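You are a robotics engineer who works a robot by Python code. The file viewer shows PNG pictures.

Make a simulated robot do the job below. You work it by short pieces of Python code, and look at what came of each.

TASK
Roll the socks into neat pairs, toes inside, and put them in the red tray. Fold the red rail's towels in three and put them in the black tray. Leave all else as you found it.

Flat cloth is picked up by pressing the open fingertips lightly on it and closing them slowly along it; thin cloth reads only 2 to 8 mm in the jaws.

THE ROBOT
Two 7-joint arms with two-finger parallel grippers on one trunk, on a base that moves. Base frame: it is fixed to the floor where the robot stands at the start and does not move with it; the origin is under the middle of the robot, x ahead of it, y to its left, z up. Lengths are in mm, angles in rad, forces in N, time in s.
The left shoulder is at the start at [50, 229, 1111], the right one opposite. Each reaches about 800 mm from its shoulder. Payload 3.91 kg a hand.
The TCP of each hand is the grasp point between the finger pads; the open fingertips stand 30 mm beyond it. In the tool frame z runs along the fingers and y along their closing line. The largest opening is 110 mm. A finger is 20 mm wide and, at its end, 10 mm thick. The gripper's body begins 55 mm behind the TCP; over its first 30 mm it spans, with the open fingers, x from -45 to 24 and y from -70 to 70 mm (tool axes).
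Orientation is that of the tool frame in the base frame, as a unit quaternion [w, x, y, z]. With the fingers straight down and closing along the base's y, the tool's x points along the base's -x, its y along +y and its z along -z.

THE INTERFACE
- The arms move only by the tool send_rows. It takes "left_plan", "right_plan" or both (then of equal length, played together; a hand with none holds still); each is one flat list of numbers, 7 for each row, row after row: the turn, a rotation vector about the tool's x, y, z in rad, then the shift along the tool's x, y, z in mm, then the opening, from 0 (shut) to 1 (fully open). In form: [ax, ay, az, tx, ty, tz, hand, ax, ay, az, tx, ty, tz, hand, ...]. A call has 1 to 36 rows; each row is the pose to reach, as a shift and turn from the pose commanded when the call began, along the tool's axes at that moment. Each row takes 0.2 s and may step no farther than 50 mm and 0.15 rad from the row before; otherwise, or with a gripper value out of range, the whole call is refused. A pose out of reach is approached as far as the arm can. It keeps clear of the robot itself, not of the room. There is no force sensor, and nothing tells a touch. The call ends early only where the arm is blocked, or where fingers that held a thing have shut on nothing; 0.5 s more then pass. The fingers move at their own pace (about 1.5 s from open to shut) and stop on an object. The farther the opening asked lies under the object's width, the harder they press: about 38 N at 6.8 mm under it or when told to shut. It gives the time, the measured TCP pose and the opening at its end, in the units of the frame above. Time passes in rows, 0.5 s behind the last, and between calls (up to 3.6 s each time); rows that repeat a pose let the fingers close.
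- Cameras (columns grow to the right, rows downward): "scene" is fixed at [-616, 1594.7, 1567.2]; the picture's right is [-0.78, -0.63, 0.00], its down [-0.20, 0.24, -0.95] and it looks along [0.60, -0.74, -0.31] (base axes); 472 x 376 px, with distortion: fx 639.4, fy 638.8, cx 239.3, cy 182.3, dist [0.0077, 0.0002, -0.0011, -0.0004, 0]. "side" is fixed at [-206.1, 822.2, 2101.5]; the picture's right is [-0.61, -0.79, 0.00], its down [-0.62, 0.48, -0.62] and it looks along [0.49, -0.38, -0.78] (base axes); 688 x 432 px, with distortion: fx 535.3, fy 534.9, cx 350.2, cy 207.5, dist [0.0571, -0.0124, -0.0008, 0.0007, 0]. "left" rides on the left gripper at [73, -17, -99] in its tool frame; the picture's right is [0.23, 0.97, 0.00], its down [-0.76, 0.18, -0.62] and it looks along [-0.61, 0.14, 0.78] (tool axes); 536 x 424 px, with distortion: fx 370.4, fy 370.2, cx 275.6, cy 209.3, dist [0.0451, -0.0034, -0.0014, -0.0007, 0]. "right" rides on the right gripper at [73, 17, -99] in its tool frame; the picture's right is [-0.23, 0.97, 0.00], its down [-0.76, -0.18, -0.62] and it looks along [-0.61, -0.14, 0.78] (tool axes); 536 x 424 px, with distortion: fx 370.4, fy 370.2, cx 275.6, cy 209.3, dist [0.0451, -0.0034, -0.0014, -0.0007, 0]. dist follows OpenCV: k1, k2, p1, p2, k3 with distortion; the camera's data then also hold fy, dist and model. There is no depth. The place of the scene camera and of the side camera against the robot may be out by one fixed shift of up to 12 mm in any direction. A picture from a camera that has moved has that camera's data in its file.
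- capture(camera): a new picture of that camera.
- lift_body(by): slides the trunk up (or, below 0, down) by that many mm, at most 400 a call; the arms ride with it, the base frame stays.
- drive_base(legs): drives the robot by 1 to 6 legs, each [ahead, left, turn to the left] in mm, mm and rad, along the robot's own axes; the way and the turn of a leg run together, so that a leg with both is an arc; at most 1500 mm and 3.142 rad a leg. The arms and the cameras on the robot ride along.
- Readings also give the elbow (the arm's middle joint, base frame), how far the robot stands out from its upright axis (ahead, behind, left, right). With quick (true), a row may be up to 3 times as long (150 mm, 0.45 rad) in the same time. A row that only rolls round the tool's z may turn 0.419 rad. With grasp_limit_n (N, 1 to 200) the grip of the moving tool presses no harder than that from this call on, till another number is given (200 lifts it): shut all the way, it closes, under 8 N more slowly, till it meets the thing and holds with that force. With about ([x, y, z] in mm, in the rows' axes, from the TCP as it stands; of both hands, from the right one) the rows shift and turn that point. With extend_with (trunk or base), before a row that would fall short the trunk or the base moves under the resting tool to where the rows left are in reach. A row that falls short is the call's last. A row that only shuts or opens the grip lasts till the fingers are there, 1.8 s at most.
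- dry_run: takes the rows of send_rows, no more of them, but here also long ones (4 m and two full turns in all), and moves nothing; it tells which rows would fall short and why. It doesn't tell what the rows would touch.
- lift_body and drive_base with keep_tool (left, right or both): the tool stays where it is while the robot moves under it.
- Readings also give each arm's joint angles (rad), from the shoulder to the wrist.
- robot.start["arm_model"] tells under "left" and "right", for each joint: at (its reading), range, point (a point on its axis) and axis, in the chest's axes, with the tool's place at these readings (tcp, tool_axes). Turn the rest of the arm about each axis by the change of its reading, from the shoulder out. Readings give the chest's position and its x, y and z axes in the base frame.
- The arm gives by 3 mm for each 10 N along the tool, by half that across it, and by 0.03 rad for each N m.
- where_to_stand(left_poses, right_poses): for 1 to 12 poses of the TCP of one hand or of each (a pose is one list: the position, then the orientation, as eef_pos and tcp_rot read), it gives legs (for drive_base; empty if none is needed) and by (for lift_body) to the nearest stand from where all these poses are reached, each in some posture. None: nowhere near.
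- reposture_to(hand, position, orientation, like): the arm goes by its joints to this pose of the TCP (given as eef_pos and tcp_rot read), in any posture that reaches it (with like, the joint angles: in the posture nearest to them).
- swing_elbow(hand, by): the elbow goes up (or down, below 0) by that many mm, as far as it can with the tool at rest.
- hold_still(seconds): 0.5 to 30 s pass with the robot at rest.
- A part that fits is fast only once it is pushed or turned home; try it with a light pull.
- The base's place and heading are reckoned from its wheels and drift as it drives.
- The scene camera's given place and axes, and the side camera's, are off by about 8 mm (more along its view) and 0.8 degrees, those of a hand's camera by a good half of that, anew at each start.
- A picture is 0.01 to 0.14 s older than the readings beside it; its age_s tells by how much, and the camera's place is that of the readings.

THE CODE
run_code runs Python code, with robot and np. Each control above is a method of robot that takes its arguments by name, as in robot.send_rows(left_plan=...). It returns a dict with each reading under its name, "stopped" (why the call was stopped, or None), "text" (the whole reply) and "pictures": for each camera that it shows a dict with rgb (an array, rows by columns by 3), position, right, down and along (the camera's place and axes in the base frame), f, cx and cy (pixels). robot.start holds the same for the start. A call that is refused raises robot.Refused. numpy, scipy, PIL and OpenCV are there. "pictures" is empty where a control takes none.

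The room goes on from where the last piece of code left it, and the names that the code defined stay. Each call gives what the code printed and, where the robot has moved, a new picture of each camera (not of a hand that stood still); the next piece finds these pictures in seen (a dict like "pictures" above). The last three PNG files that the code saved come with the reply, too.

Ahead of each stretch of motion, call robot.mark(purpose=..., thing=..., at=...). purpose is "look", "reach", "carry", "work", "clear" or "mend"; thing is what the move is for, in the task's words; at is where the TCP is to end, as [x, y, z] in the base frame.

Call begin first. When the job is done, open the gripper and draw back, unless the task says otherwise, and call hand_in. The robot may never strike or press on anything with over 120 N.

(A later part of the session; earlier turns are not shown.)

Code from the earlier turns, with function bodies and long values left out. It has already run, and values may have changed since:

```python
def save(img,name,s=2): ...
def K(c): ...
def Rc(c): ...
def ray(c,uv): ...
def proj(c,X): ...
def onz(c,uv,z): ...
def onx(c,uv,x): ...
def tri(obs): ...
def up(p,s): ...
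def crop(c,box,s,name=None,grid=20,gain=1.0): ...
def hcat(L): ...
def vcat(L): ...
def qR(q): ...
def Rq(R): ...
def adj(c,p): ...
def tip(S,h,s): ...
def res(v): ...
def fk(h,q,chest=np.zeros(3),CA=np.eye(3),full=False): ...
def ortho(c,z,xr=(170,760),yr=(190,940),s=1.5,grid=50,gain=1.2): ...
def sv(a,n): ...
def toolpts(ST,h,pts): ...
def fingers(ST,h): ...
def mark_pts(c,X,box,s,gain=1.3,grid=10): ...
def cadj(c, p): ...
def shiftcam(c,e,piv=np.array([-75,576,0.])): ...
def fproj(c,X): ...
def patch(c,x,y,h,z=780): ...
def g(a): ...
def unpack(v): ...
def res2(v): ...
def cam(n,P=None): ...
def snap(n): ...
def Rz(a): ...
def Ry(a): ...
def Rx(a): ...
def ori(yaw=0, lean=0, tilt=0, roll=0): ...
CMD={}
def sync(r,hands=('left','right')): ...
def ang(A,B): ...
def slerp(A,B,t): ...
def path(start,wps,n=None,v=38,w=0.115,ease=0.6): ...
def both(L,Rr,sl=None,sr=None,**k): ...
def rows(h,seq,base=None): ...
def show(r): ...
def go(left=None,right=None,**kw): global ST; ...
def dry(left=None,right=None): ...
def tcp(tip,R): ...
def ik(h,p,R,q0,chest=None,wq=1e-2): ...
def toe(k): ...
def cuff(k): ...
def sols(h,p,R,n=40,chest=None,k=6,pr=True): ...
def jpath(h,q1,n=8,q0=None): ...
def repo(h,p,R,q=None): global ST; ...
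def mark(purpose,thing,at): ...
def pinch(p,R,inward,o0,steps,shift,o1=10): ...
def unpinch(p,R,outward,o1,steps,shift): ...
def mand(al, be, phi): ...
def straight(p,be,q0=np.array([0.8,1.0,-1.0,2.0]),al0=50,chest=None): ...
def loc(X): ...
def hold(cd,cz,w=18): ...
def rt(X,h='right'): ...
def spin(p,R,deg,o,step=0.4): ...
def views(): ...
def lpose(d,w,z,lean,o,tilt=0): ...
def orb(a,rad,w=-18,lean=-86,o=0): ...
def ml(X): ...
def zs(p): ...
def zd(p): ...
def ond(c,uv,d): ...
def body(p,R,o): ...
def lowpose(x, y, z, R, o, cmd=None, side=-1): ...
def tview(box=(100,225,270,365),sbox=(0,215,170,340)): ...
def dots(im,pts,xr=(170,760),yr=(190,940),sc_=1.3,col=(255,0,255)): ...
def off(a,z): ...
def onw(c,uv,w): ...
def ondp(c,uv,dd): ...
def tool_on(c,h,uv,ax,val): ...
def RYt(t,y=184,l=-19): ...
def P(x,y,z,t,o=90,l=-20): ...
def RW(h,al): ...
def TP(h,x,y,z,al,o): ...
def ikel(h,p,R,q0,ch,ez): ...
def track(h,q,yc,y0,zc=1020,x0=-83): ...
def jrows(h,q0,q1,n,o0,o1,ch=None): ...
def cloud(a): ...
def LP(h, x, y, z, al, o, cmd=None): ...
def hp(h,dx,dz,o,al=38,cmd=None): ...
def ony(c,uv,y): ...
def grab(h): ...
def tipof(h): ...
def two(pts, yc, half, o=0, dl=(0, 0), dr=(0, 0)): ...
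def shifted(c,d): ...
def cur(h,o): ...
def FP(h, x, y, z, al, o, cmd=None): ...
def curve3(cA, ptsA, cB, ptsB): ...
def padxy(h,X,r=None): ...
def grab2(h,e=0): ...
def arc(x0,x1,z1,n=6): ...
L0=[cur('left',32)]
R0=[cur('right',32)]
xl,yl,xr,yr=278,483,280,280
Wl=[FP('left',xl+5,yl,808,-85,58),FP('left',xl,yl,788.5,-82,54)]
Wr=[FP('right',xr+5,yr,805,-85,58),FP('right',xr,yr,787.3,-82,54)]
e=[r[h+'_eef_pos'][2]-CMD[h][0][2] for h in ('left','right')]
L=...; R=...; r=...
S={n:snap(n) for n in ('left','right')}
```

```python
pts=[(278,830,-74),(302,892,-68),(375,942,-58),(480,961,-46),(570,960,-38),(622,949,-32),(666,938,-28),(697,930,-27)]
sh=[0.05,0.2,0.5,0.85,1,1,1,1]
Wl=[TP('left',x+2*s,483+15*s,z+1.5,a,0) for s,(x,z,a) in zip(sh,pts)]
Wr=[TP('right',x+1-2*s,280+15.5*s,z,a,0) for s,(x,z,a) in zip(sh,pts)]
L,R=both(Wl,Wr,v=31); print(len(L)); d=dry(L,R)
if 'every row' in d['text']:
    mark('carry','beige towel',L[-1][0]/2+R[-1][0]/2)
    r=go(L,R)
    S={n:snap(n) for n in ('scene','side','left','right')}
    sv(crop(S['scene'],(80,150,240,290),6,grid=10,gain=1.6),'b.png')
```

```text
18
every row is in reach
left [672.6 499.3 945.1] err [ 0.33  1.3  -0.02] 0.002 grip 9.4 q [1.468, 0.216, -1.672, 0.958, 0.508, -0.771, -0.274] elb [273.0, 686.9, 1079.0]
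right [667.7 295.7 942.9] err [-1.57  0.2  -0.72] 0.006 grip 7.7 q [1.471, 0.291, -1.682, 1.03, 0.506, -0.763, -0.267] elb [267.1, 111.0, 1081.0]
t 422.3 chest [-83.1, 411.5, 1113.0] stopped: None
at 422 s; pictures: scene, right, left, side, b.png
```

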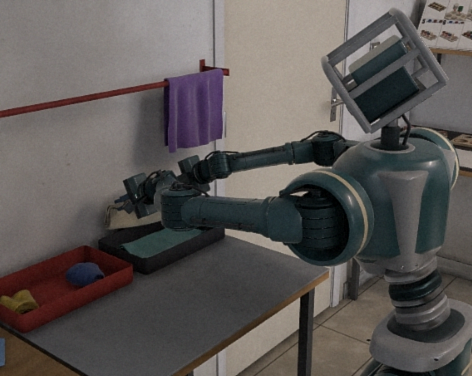

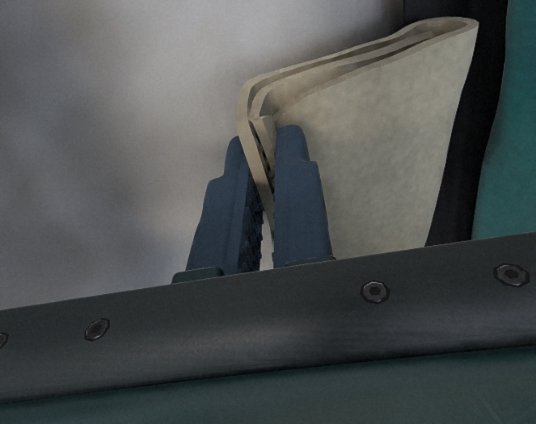

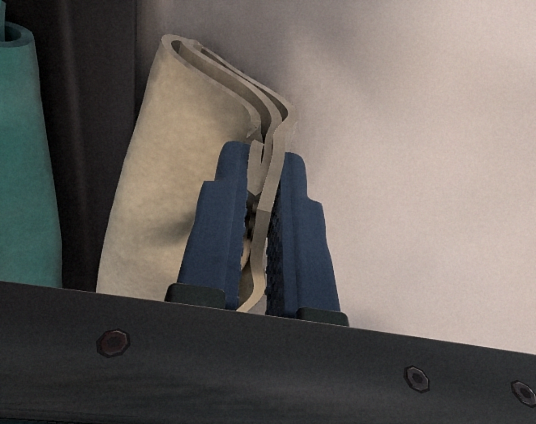

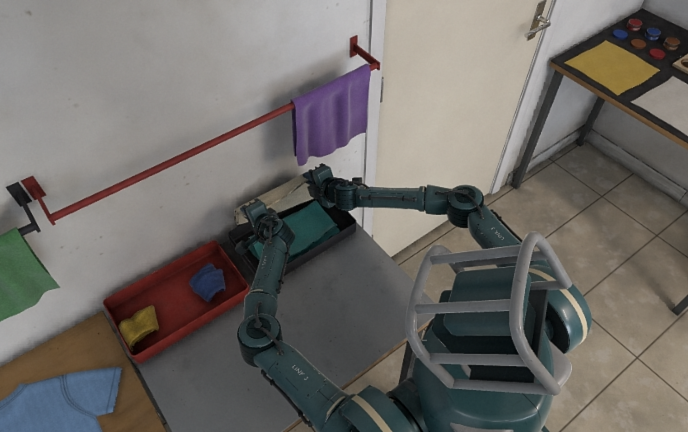

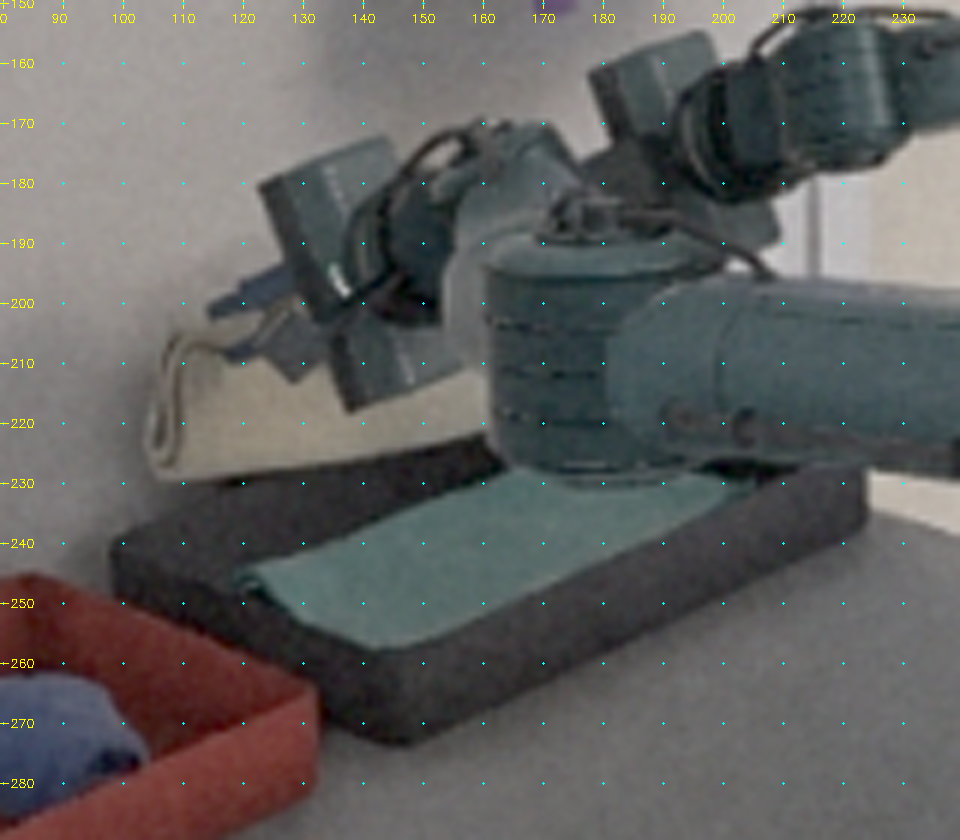

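```python
print('L fold',tri([(S['left'],(166,37)),(S['scene'],(106,229))]),ony(S['left'],(166,37),520),ony(S['scene'],(106,229),520))
print('R fold',ony(S['right'],(476,22),272), ony(S['right'],(476,22),266))
for uv in [(150,80),(130,140),(110,220),(98,290)]: print('L edge',uv,[np.round(ony(S['left'],uv,y)) for y in (480,440,400,350)])
sv(crop(S['side'],(220,160,370,290),6,grid=10,gain=1.4),'b.png')
```

```text
L fold (array([760.72, 509.17, 831.28]), [array([-4.2,  1.2]), array([-0.7, -0.5])]) [736.44 520.   853.51] [744.21 520.   837.79]
R fold [674.91 272.   843.08] [661.96 266.   858.52]
L edge (150, 80) [array([765., 480., 820.]), array([839., 440., 756.]), array([913., 400., 692.]), array([1006.,  350.,  613.])]
L edge (130, 140) [array([704., 480., 862.]), array([752., 440., 815.]), array([801., 400., 769.]), array([863., 350., 710.])]
L edge (110, 220) [array([658., 480., 896.]), array([688., 440., 863.]), array([718., 400., 830.]), array([756., 350., 789.])]
L edge (98, 290) [array([634., 480., 916.]), array([654., 440., 891.]), array([675., 400., 866.]), array([700., 350., 836.])]
at 422 s; pictures: b.png
```

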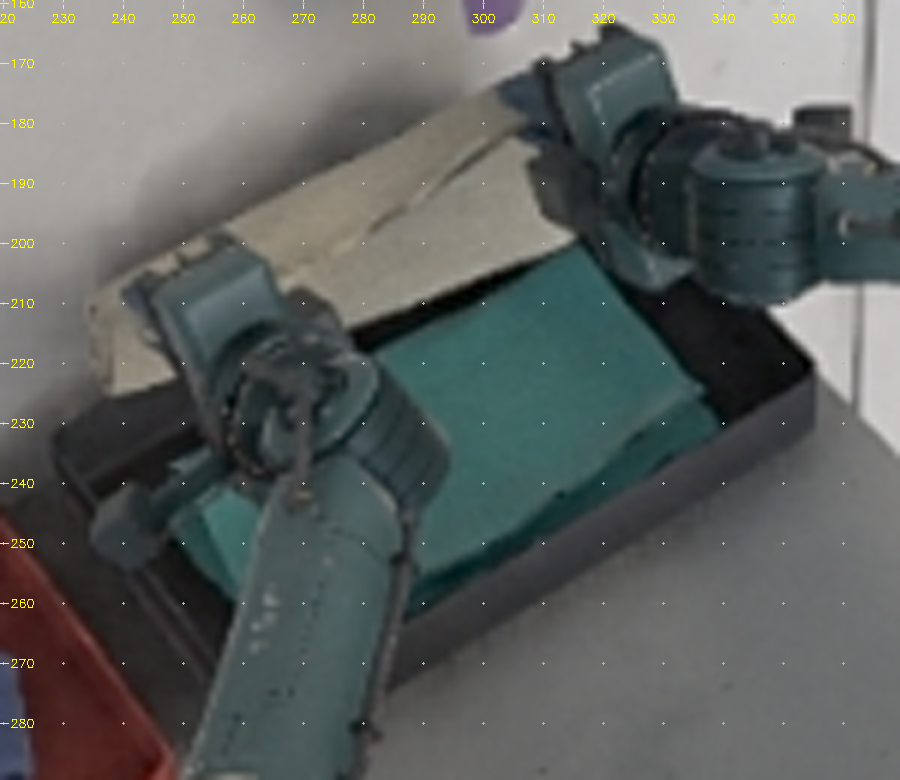

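```python
L=[TP('left',688,498,931,-32,0),TP('left',679,498,926,-37,0),TP('left',675,498,919,-40,0)]
R=[TP('right',696,295.5,927,-30,0),TP('right',695,295.5,923,-33,0),TP('right',692,295.5,918,-35,0)]
mark('carry','beige towel',L[-1][0]/2+R[-1][0]/2)
r=go(L,R)
S={n:snap(n) for n in ('scene','side','left','right')}
sv(hcat([crop(S['scene'],(90,180,220,280),6,grid=10,gain=1.6),crop(S['side'],(225,165,345,265),6,grid=10,gain=1.4)]),'b.png')
```

```text
left [652.7 499.  938.5] err [0.68 1.   0.22] 0.005 grip 9.4 q [1.501, 0.218, -1.632, 0.96, 0.824, -0.895, -0.52] elb [273.9, 686.8, 1090.0]
right [666.2 295.8 934.9] err [-1.23  0.3  -0.31] 0.004 grip 7.7 q [1.491, 0.262, -1.67, 0.96, 0.737, -0.789, -0.457] elb [270.0, 119.9, 1086.1]
t 423.5 chest [-82.9, 411.4, 1112.9] stopped: None
at 424 s; pictures: scene, right, left, side, b.png
```

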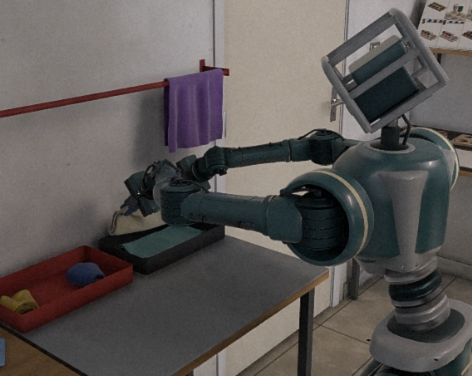

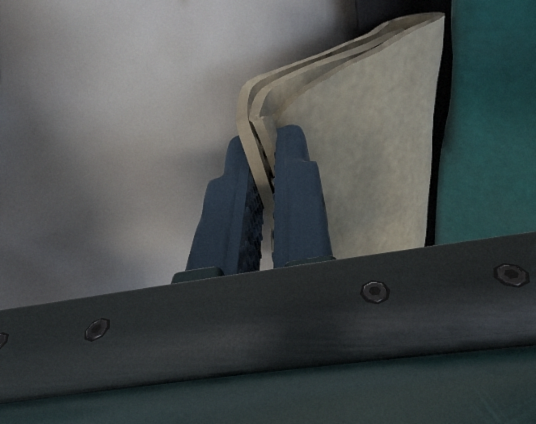

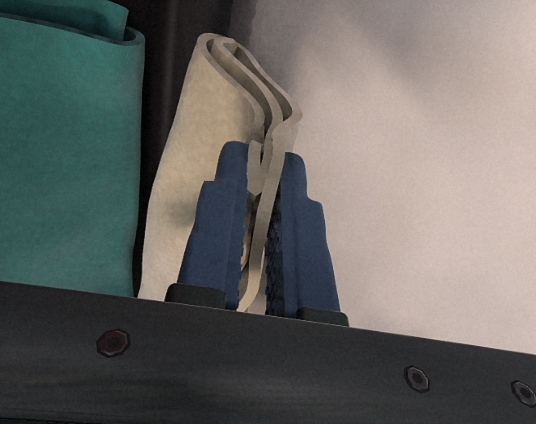

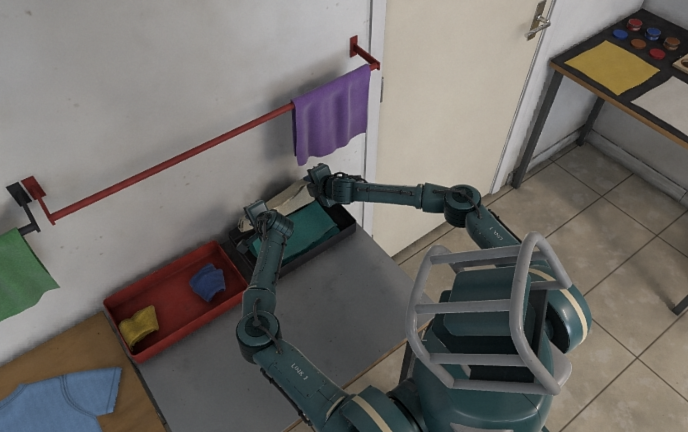

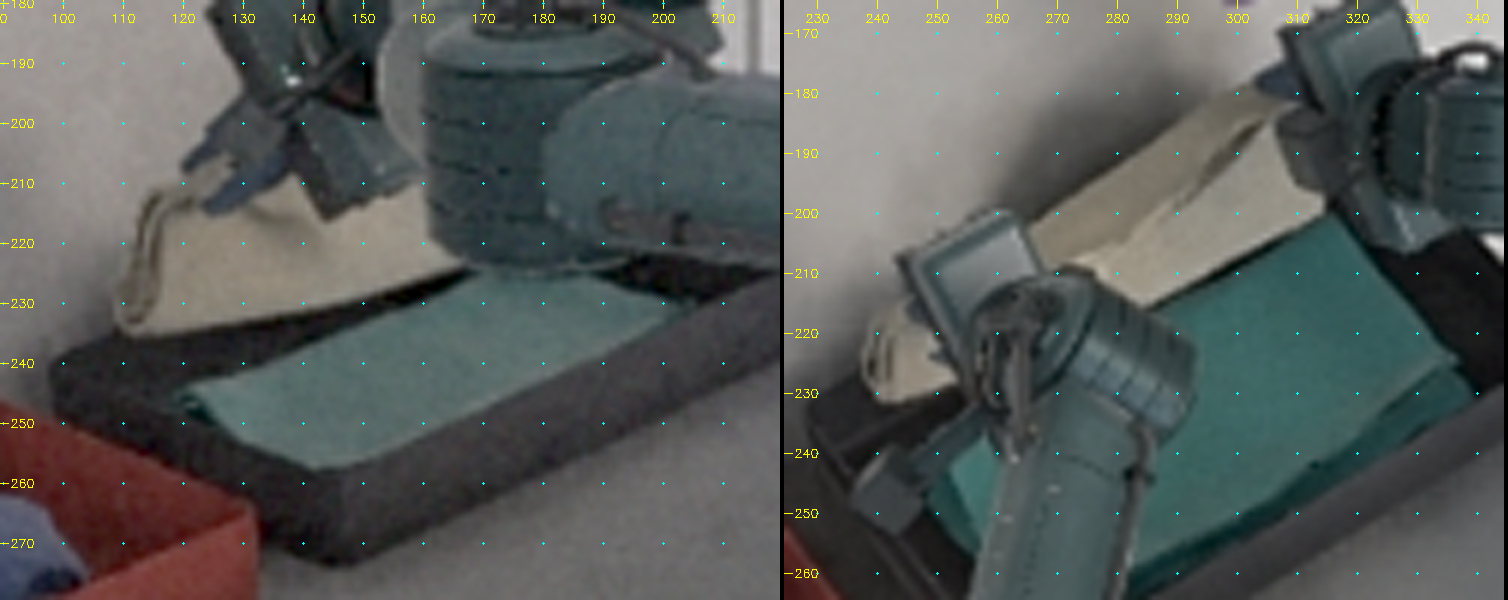

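```python
print('L fold',tri([(S['left'],(203,36)),(S['scene'],(111,235)),(S['side'],(241.5,231.5))]),tri([(S['scene'],(111,235)),(S['side'],(241.5,231.5))]))
print('R fold',tri([(S['right'],(444,14)),(S['side'],(315.5,197.5))]), ony(S['right'],(444,14),272))
sv(hcat([crop(S['left'],(120,10,330,230),3,grid=20,gain=1.5),crop(S['right'],(220,0,470,220),3,grid=20,gain=1.5)]),'c.png')
```

```text
L fold (array([715.44, 523.16, 829.81]), [array([-11.2, -11.7]), array([ 0.9, -0.5]), array([-0.5, -2.2])]) (array([709.92, 527.56, 830.39]), [array([1. , 0.3]), array([-0.9, -0.3])])
R fold (array([688.92, 276.07, 818.14]), [array([-6.2,  0.8]), array([0.4, 0.7])]) [677.88 272.   828.94]
at 424 s; pictures: c.png
```

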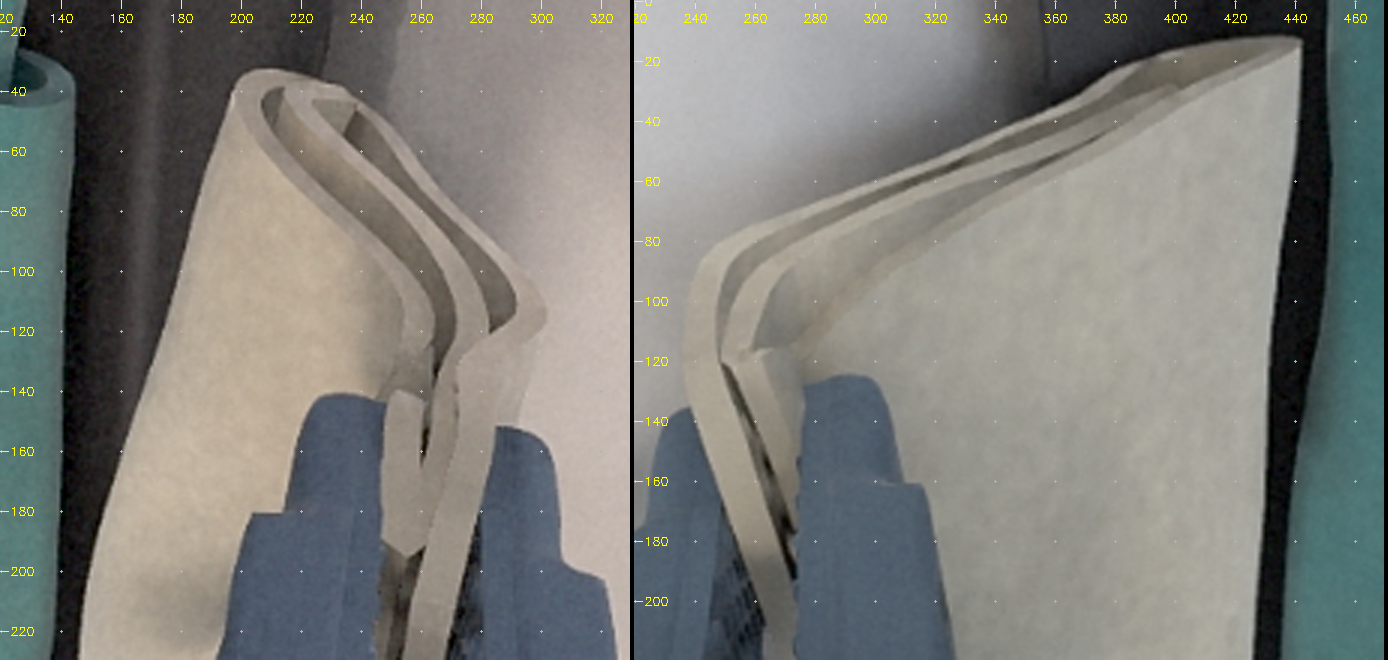

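```python
Wl=[TP('left',x,497.5,z,a,0) for x,z,a in [(659,896,-47),(638,864,-56),(617,836,-64),(603,820,-68)]]
Wr=[TP('right',x,295,z,a,0) for x,z,a in [(680,897,-41),(653,864,-52),(621,834,-63),(603,818,-68)]]
L,R=both(Wl,Wr,v=22); print(len(L))
mark('carry','beige towel',L[-1][0]/2+R[-1][0]/2)
r=go(L,R)
S={n:snap(n) for n in ('scene','side','left','right')}
sv(hcat([ortho(S['left'],808,(520,760),(400,580),3,grid=20,gain=1.6),ortho(S['right'],806,(520,760),(210,390),3,grid=20,gain=1.6)]),'a.png')
sv(hcat([crop(S['scene'],(90,190,240,290),5,grid=0,gain=1.8),crop(S['side'],(220,175,370,290),5,grid=0,gain=1.6)]),'b.png')
```

```text
6
left [593.3 498.5 848.4] err [1.54 1.   0.58] 0.002 grip 8.8 q [1.414, 0.138, -1.574, 0.778, 1.229, -1.145, -0.85] elb [273.9, 661.9, 1065.0]
right [591.  295.5 845.1] err [-0.76  0.5  -0.72] 0.004 grip 7.3 q [1.417, 0.215, -1.599, 0.848, 1.246, -1.127, -0.86] elb [269.9, 134.8, 1066.1]
t 425.6 chest [-82.9, 411.6, 1113.3] stopped: None
at 426 s; pictures: scene, right, left, side, a.png, b.png
```

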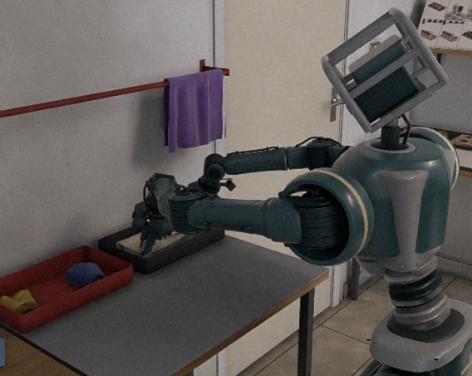

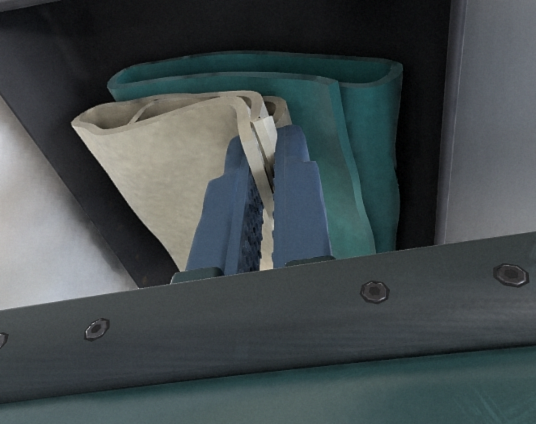

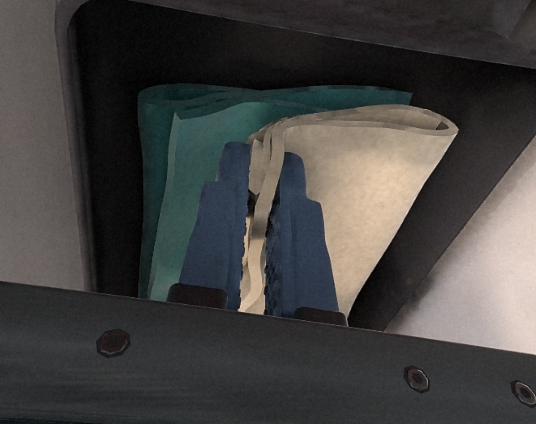

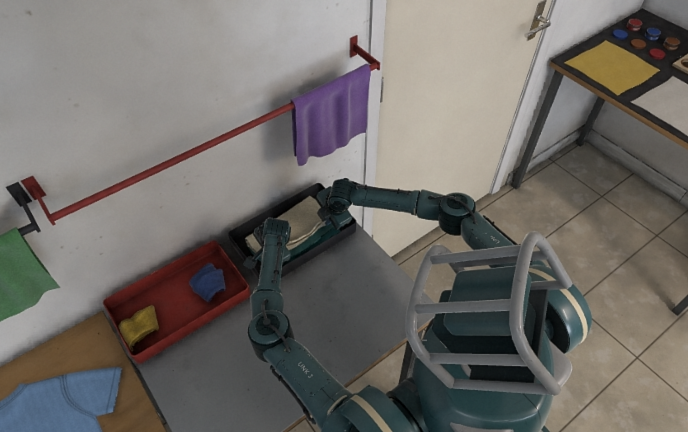

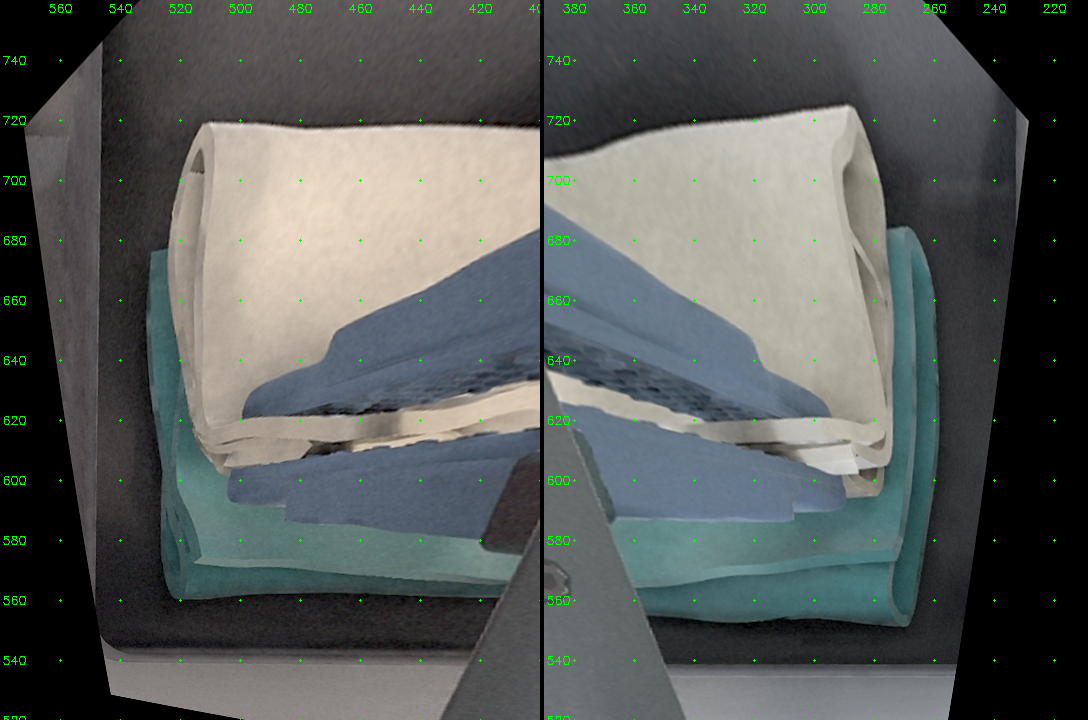

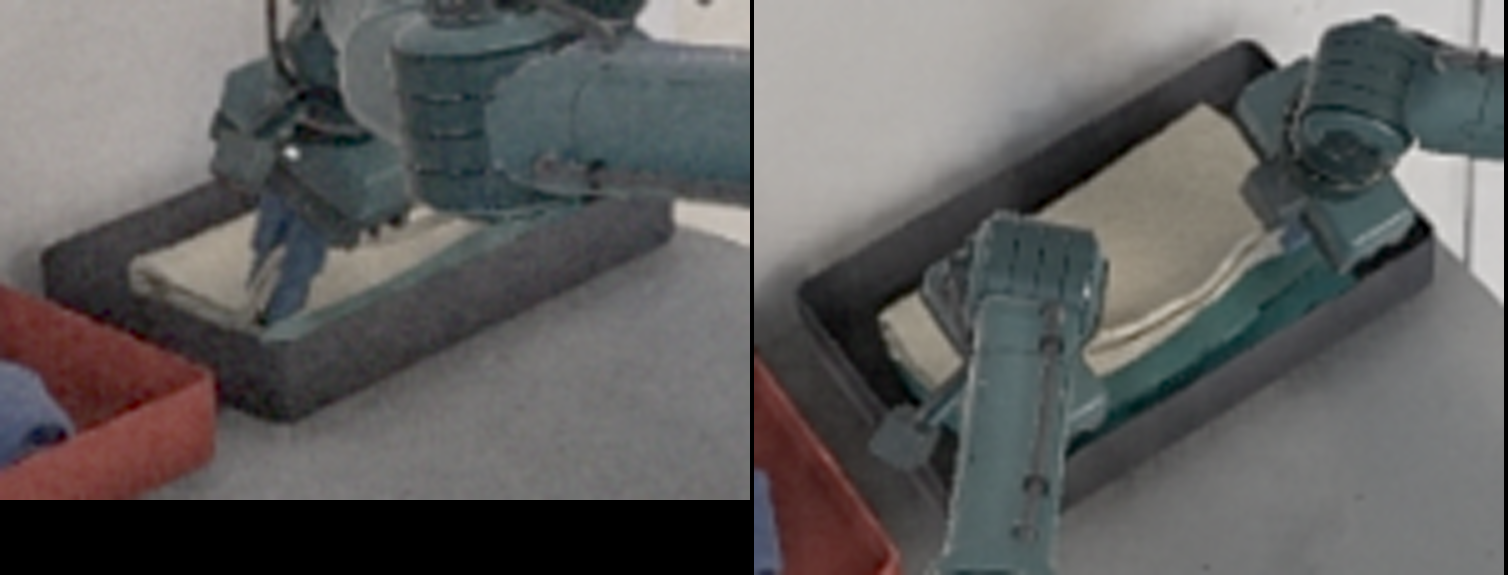

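```python
L0=[TP('left',601,497.5,822,-68,22),TP('left',600,497.5,826,-68,34)]
R0=[TP('right',601,295,820,-68,22),TP('right',600,295,824,-68,34)]
Wl=[TP('left',586,497,848,-66,42),TP('left',566,485,880,-57,45),TP('left',550,450,920,-33,45)]
Wr=[TP('right',586,295,846,-66,42),TP('right',566,287,878,-57,45),TP('right',550,260,920,-33,45)]
L,R=both(Wl,Wr,sl=L0[-1],sr=R0[-1],v=24); print(len(L))
mark('clear','beige towel',L[-1][0]/2+R[-1][0]/2)
r=go(L0+L,R0+R,grasp_limit_n=200)
S={n:snap(n) for n in ('scene','side','left','right')}
sv(hcat([crop(S['scene'],(90,190,240,290),5,grid=0,gain=1.8),crop(S['side'],(220,175,370,290),5,grid=0,gain=1.6)]),'b.png')
```

```text
7
left [526.1 450.6 935.9] err [ 1.26  0.6  -0.44] 0.004 grip 45.5 q [1.506, 0.354, -1.724, 1.628, 0.483, -1.239, -0.012] elb [265.2, 729.0, 1091.9]
right [523.9 260.2 935.6] err [-0.94  0.2  -0.74] 0.002 grip 45.5 q [1.506, 0.677, -1.726, 1.792, 0.466, -1.1, -0.093] elb [219.0, 3.0, 1094.9]
t 428.1 chest [-82.8, 411.2, 1114.1] stopped: None
at 428 s; pictures: scene, right, left, side, b.png
```

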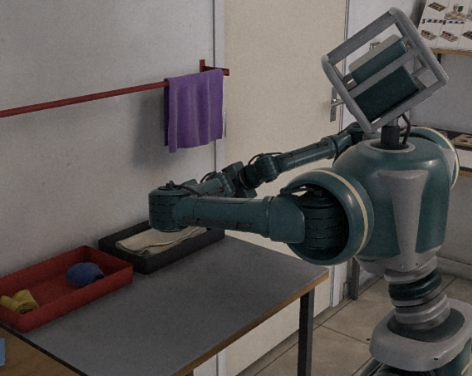

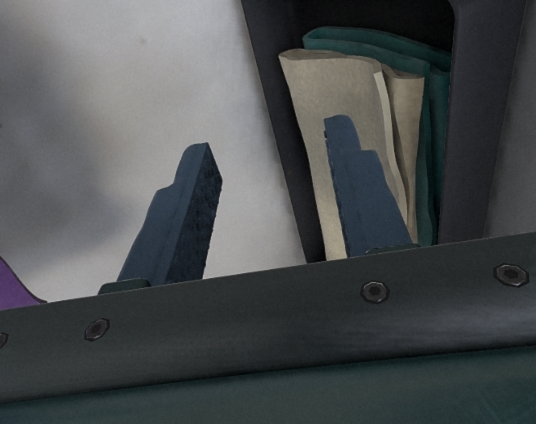

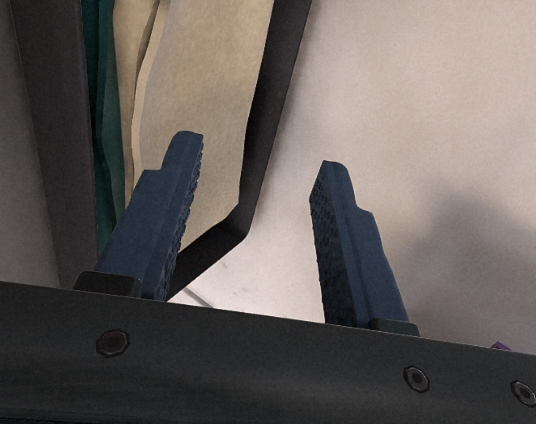

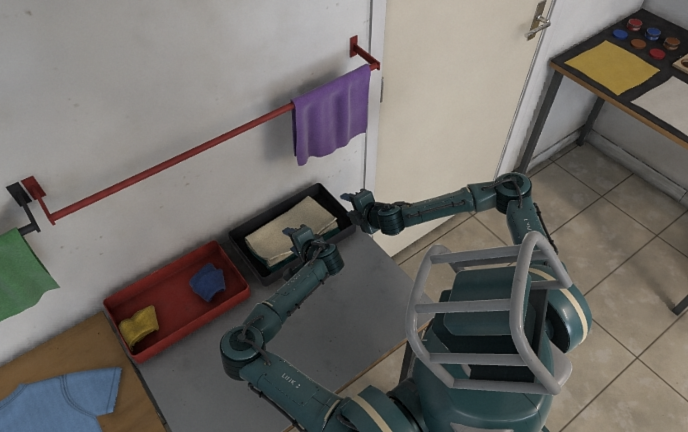

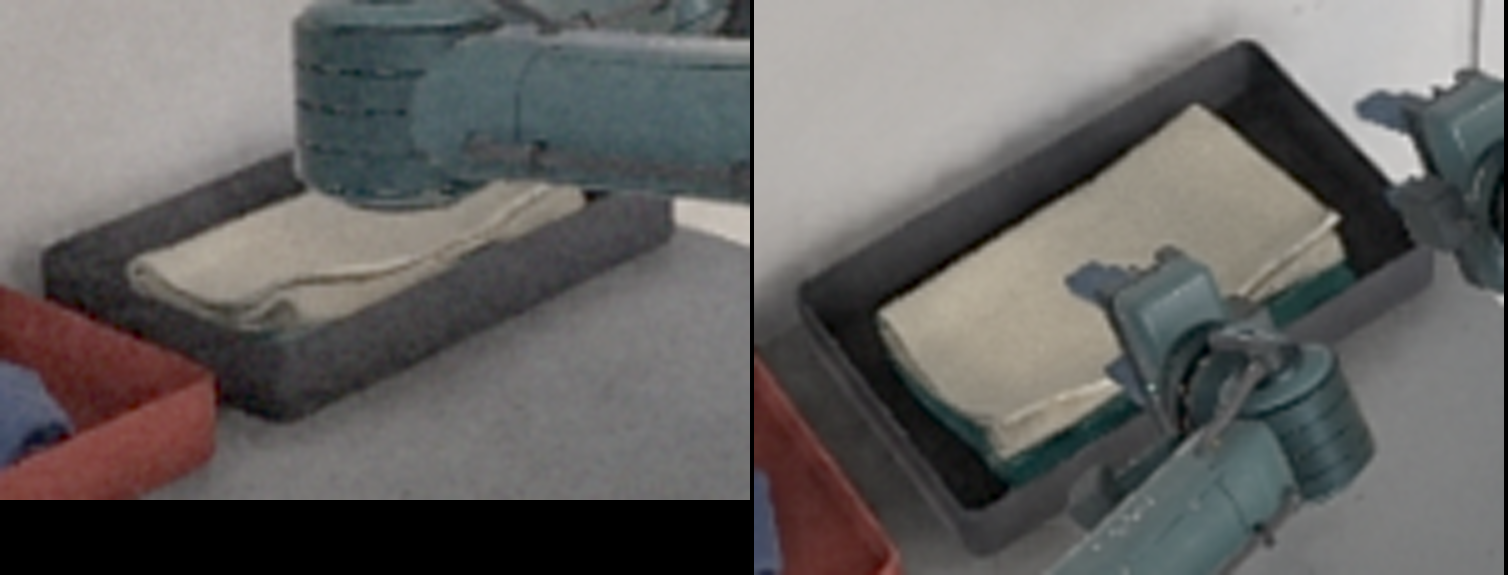

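```python
mark('reach','purple towel',[522,288,936])
r=robot.drive_base(legs=[[-3,-67,0]]); ST=r; sync(r); show(r); print(r['robot x, y, heading'])
if not r['stopped']:
    Wl=[TP('left',562,345,985,2,45)]
    Wr=[TP('right',566,155,983,2,45)]
    L,R=both(Wl,Wr,v=32,ease=0.2); print(len(L))
    mark('reach','purple towel',L[-1][0]/2+R[-1][0]/2)
    r=go(L,R)
B1={n:snap(n) for n in ('scene','side','left','right')}
```

```text
left [522.5 384.6 936.2] err [0. 0. 0.] 0.000 grip 45.5 q [1.508, 0.354, -1.723, 1.627, 0.485, -1.239, -0.014] elb [261.0, 662.0, 1091.9]
right [520.3 193.9 936. ] err [0. 0. 0.] 0.000 grip 45.5 q [1.506, 0.677, -1.724, 1.792, 0.468, -1.101, -0.094] elb [216.1, -64.1, 1095.0]
t 429.6 chest [-86.5, 344.9, 1114.3] stopped: None
[-85.2, 347.5, -0.001]
6
left [531.5 344.  984.1] err [-0.52 -1.    0.15] 0.006 grip 45.5 q [1.447, 0.213, -1.855, 1.553, -0.216, -1.401, 0.326] elb [268.1, 620.1, 1071.0]
right [536.5 154.7 981.2] err [ 0.48 -0.3  -0.75] 0.004 grip 45.5 q [1.337, 0.78, -1.719, 1.805, -0.419, -1.093, 0.311] elb [190.1, -89.1, 1056.8]
t 431.1 chest [-86.5, 344.6, 1114.5] stopped: None
at 431 s; pictures: scene, right, left, side
```

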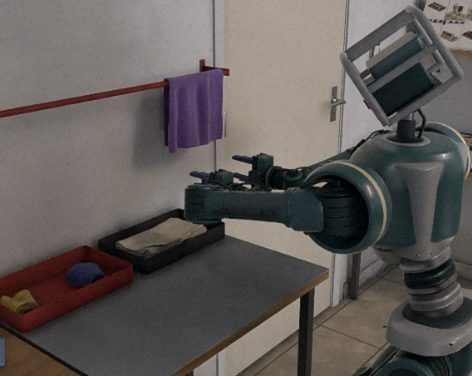

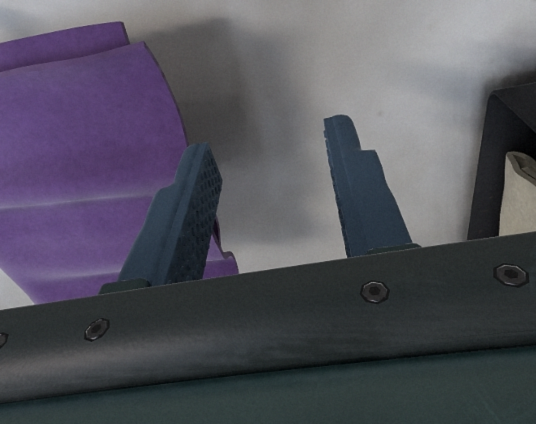

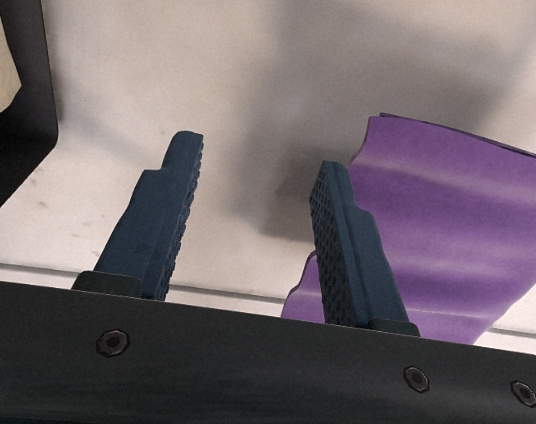

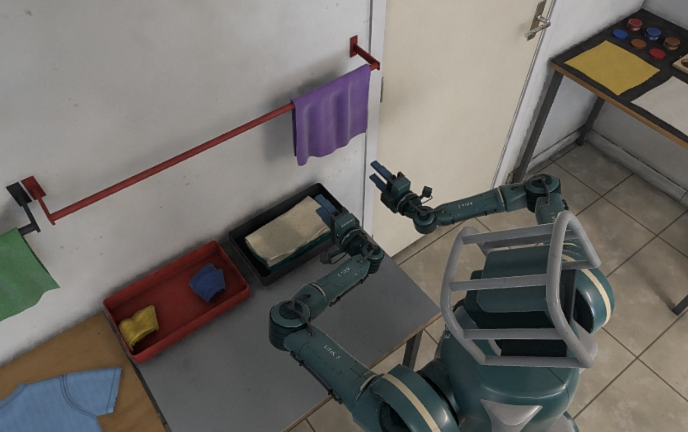

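```python
G={'left':(644,323,1051),'right':(649,144,1048)}
Wl=[hp('left',-45,-22,45,28),hp('left',-18,-16,45)]
Wr=[hp('right',-45,-22,45,28),hp('right',-18,-16,45)]
L,R=both(Wl,Wr,v=30,ease=0.4); print(len(L))
mark('reach','purple towel',L[-1][0]/2+R[-1][0]/2)
r=go(L,R)
B2={n:snap(n) for n in ('scene','side','left','right')}
sv(hcat([crop(B1['left'],(300,90,420,220),6,grid=10,gain=1.6),crop(B2['left'],(180,70,300,240),5,grid=10,gain=1.6)]),'a.png')
sv(hcat([crop(B1['right'],(90,10,220,170),5,grid=10,gain=1.6),crop(B2['right'],(240,10,370,190),5,grid=10,gain=1.6)]),'b.png')
```

```text
6
left [ 587.9  323.3 1034.4] err [-0.61  0.3   0.14] 0.003 grip 45.5 q [1.367, -0.07, -1.997, 0.859, -0.754, -1.417, 0.735] elb [263.9, 533.0, 1043.8]
right [ 593.1  144.4 1031.7] err [-0.41  0.4   0.44] 0.003 grip 45.5 q [1.253, 0.545, -1.703, 1.234, -1.147, -1.237, 0.846] elb [224.0, -29.1, 1025.9]
t 432.9 chest [-86.7, 344.8, 1114.3] stopped: None
at 433 s; pictures: scene, right, left, side, a.png, b.png
```

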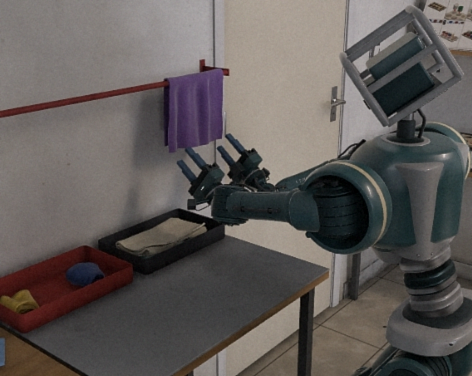

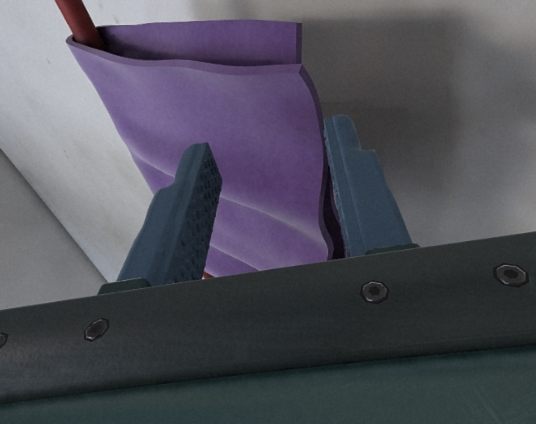

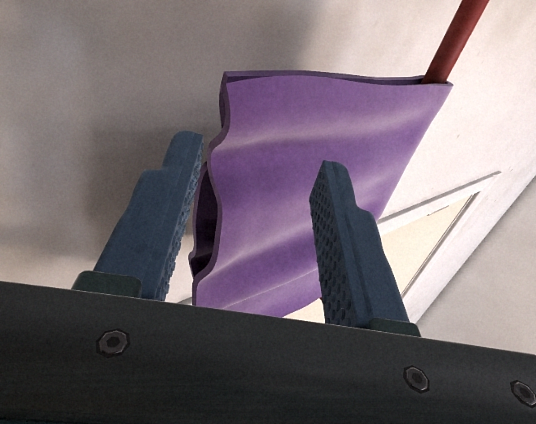

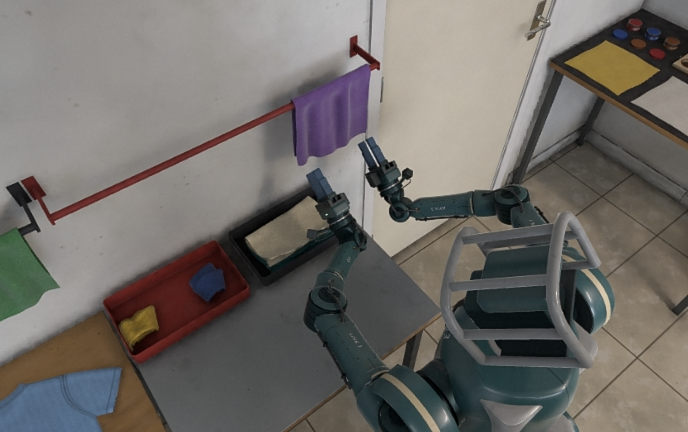

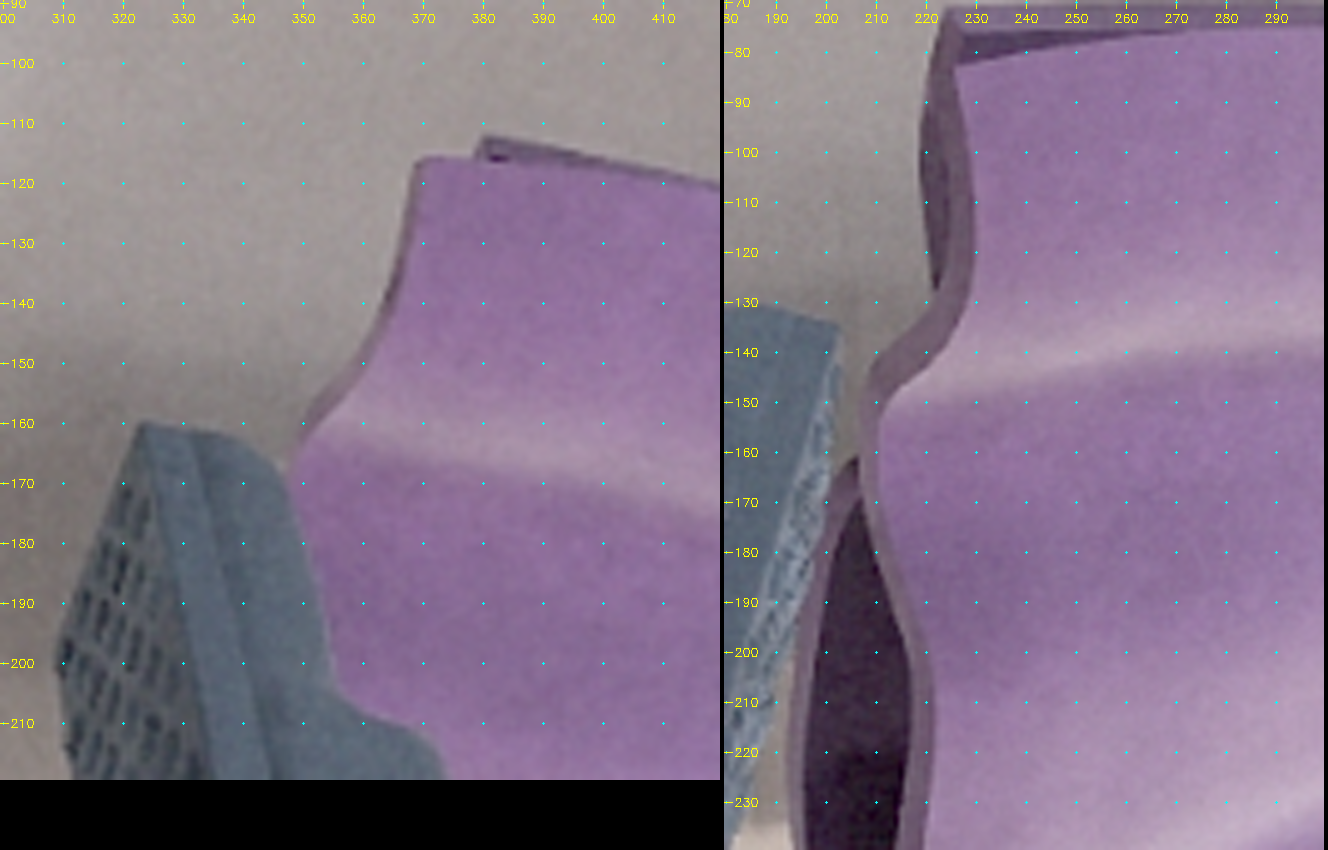

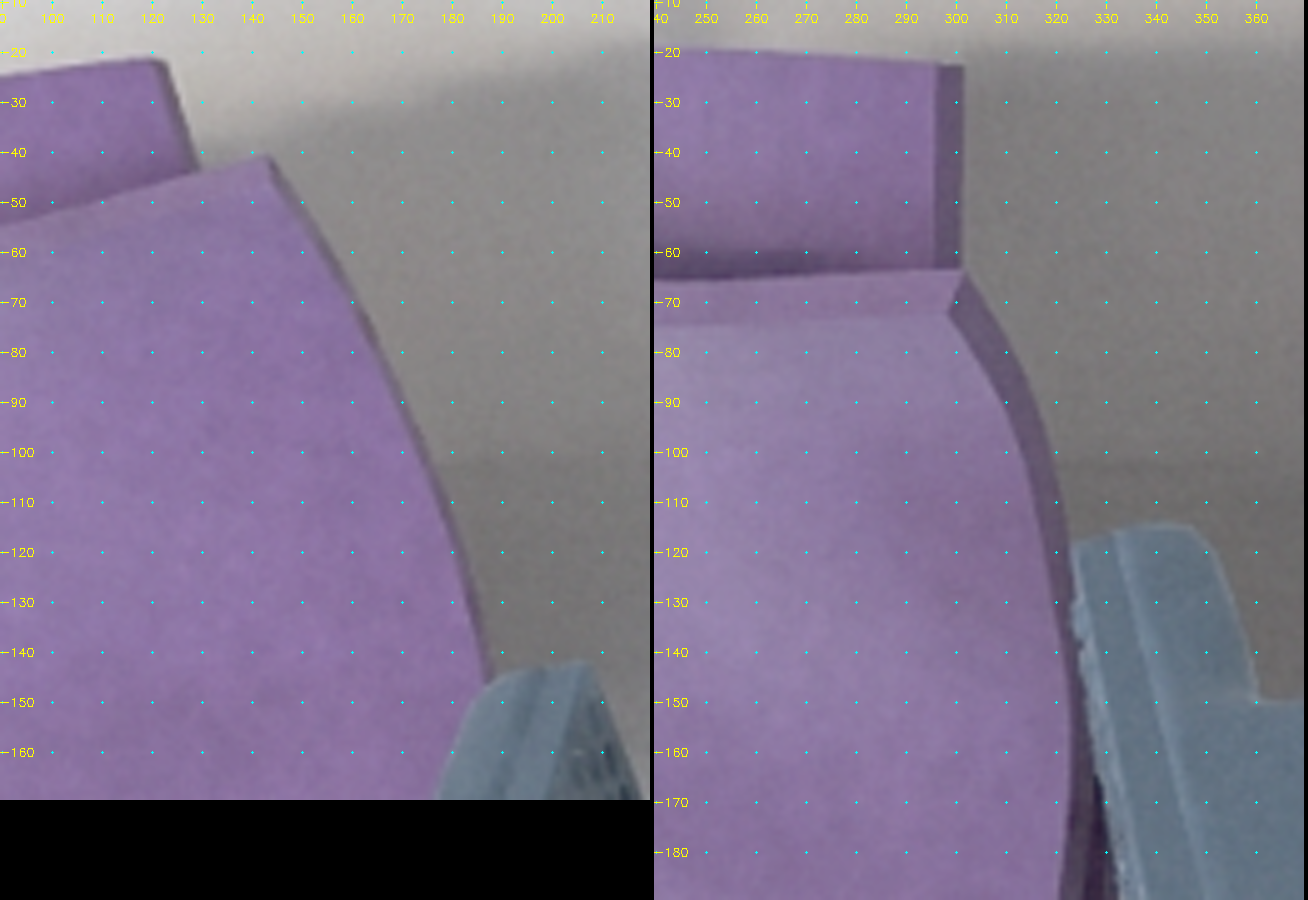

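```python
print('FL',tri([(B1['left'],(370,115.7)),(B2['left'],(226,83))]),'BL',tri([(B1['left'],(380,112)),(B2['left'],(224,71))]))
print('FR',tri([(B1['right'],(143,44)),(B2['right'],(298.5,72.5))]),'BR',tri([(B1['right'],(121,22)),(B2['right'],(296,23))]))
_=curve3(B2['left'],[(226,83),(228.5,100),(229.5,115),(228,130),(222,141),(213,148),(210.5,156)],B1['left'],[(370,115.7),(368.5,127),(366,140),(361,151),(355,158),(350,164),(348,170)])
_=curve3(B1['right'],[(143,44),(151,57),(160,73),(169,93),(178,115),(186,142)],B2['right'],[(298.5,72.5),(305,82),(311,94),(316,111),(320,130),(322.5,150),(322.5,170),(320.5,190),(320,220)])
```

```text
FL (array([ 642.87,  344.99, 1052.63]), [array([ 0.5, -0.8]), array([-0.3,  1.3])]) BL (array([ 668.13,  339.11, 1068.6 ]), [array([ 0.3, -0.6]), array([-0.2,  0.9])])
FR (array([ 639.11,  121.55, 1044.8 ]), [array([0.7, 0.6]), array([-0.7, -0.9])]) BR (array([ 669.75,  113.41, 1065.53]), [array([-0.5, -0.5]), array([0.4, 0.7])])
(226, 83) -> [ 642.87  344.99 1052.63] e 1.1 [370.  115.7]
(228.5, 100) -> [ 639.73  339.82 1052.89] e 0.0 [368.73 125.24]
(229.5, 115) -> [ 639.48  333.13 1054.41] e 0.1 [366.78 135.95]
(228, 130) -> [ 639.5   326.03 1054.95] e 0.0 [363.19 146.19]
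(222, 141) -> [ 643.92  317.88 1056.01] e 0.0 [358.38 154.06]
(213, 148) -> [ 653.72  307.91 1058.6 ] e 0.1 [353.44 159.87]
(210.5, 156) -> [ 652.8   304.1  1057.17] e 0.0 [349.69 164.93]
(143, 44) -> [ 639.11  121.55 1044.8 ] e 0.8 [298.5  72.5]
(151, 57) -> [ 644.76  129.35 1046.2 ] e 0.1 [306.24  84.47]
(160, 73) -> [ 647.65  139.22 1046.15] e 0.0 [313.86 103.74]
(169, 93) -> [ 649.55  151.81 1046.63] e 0.1 [319.44 127.33]
(178, 115) -> [ 647.77  165.37 1046.06] e 0.1 [322.5  154.52]
(186, 142) -> [ 640.08  180.4  1044.86] e 0.0 [320.59 189.1 ]
at 433 s; pictures: none, as the robot has not moved
```

```python
G={'left':(641.5,327,1054.5),'right':(649.5,141,1046)}
L=[hp('left',-2,-12,45),hp('left',11,-1,45),hp('left',18,9,45)]
R=[hp('right',-2,-12,45),hp('right',11,-1,45),hp('right',17,9,45)]
mark('reach','purple towel',L[-1][0]/2+R[-1][0]/2)
r=go(L,R)
B3={n:snap(n) for n in ('scene','side','left','right')}
sv(hcat([crop(B3['left'],(150,60,310,260),4,grid=10,gain=1.6),crop(B3['right'],(230,40,390,240),4,grid=10,gain=1.6)]),'a.png')
```

```text
left [ 622.1  326.6 1063.2] err [ 0.09 -0.4   0.44] 0.002 grip 45.5 q [1.391, -0.127, -1.97, 0.674, -0.752, -1.278, 0.798] elb [263.1, 514.9, 1051.9]
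right [ 629.   140.4 1054.5] err [-0.01 -0.6   0.24] 0.006 grip 45.5 q [1.297, 0.475, -1.679, 1.068, -1.148, -1.14, 0.918] elb [236.1, -9.0, 1034.9]
t 434.1 chest [-86.5, 344.7, 1114.3] stopped: None
at 434 s; pictures: scene, right, left, side, a.png
```

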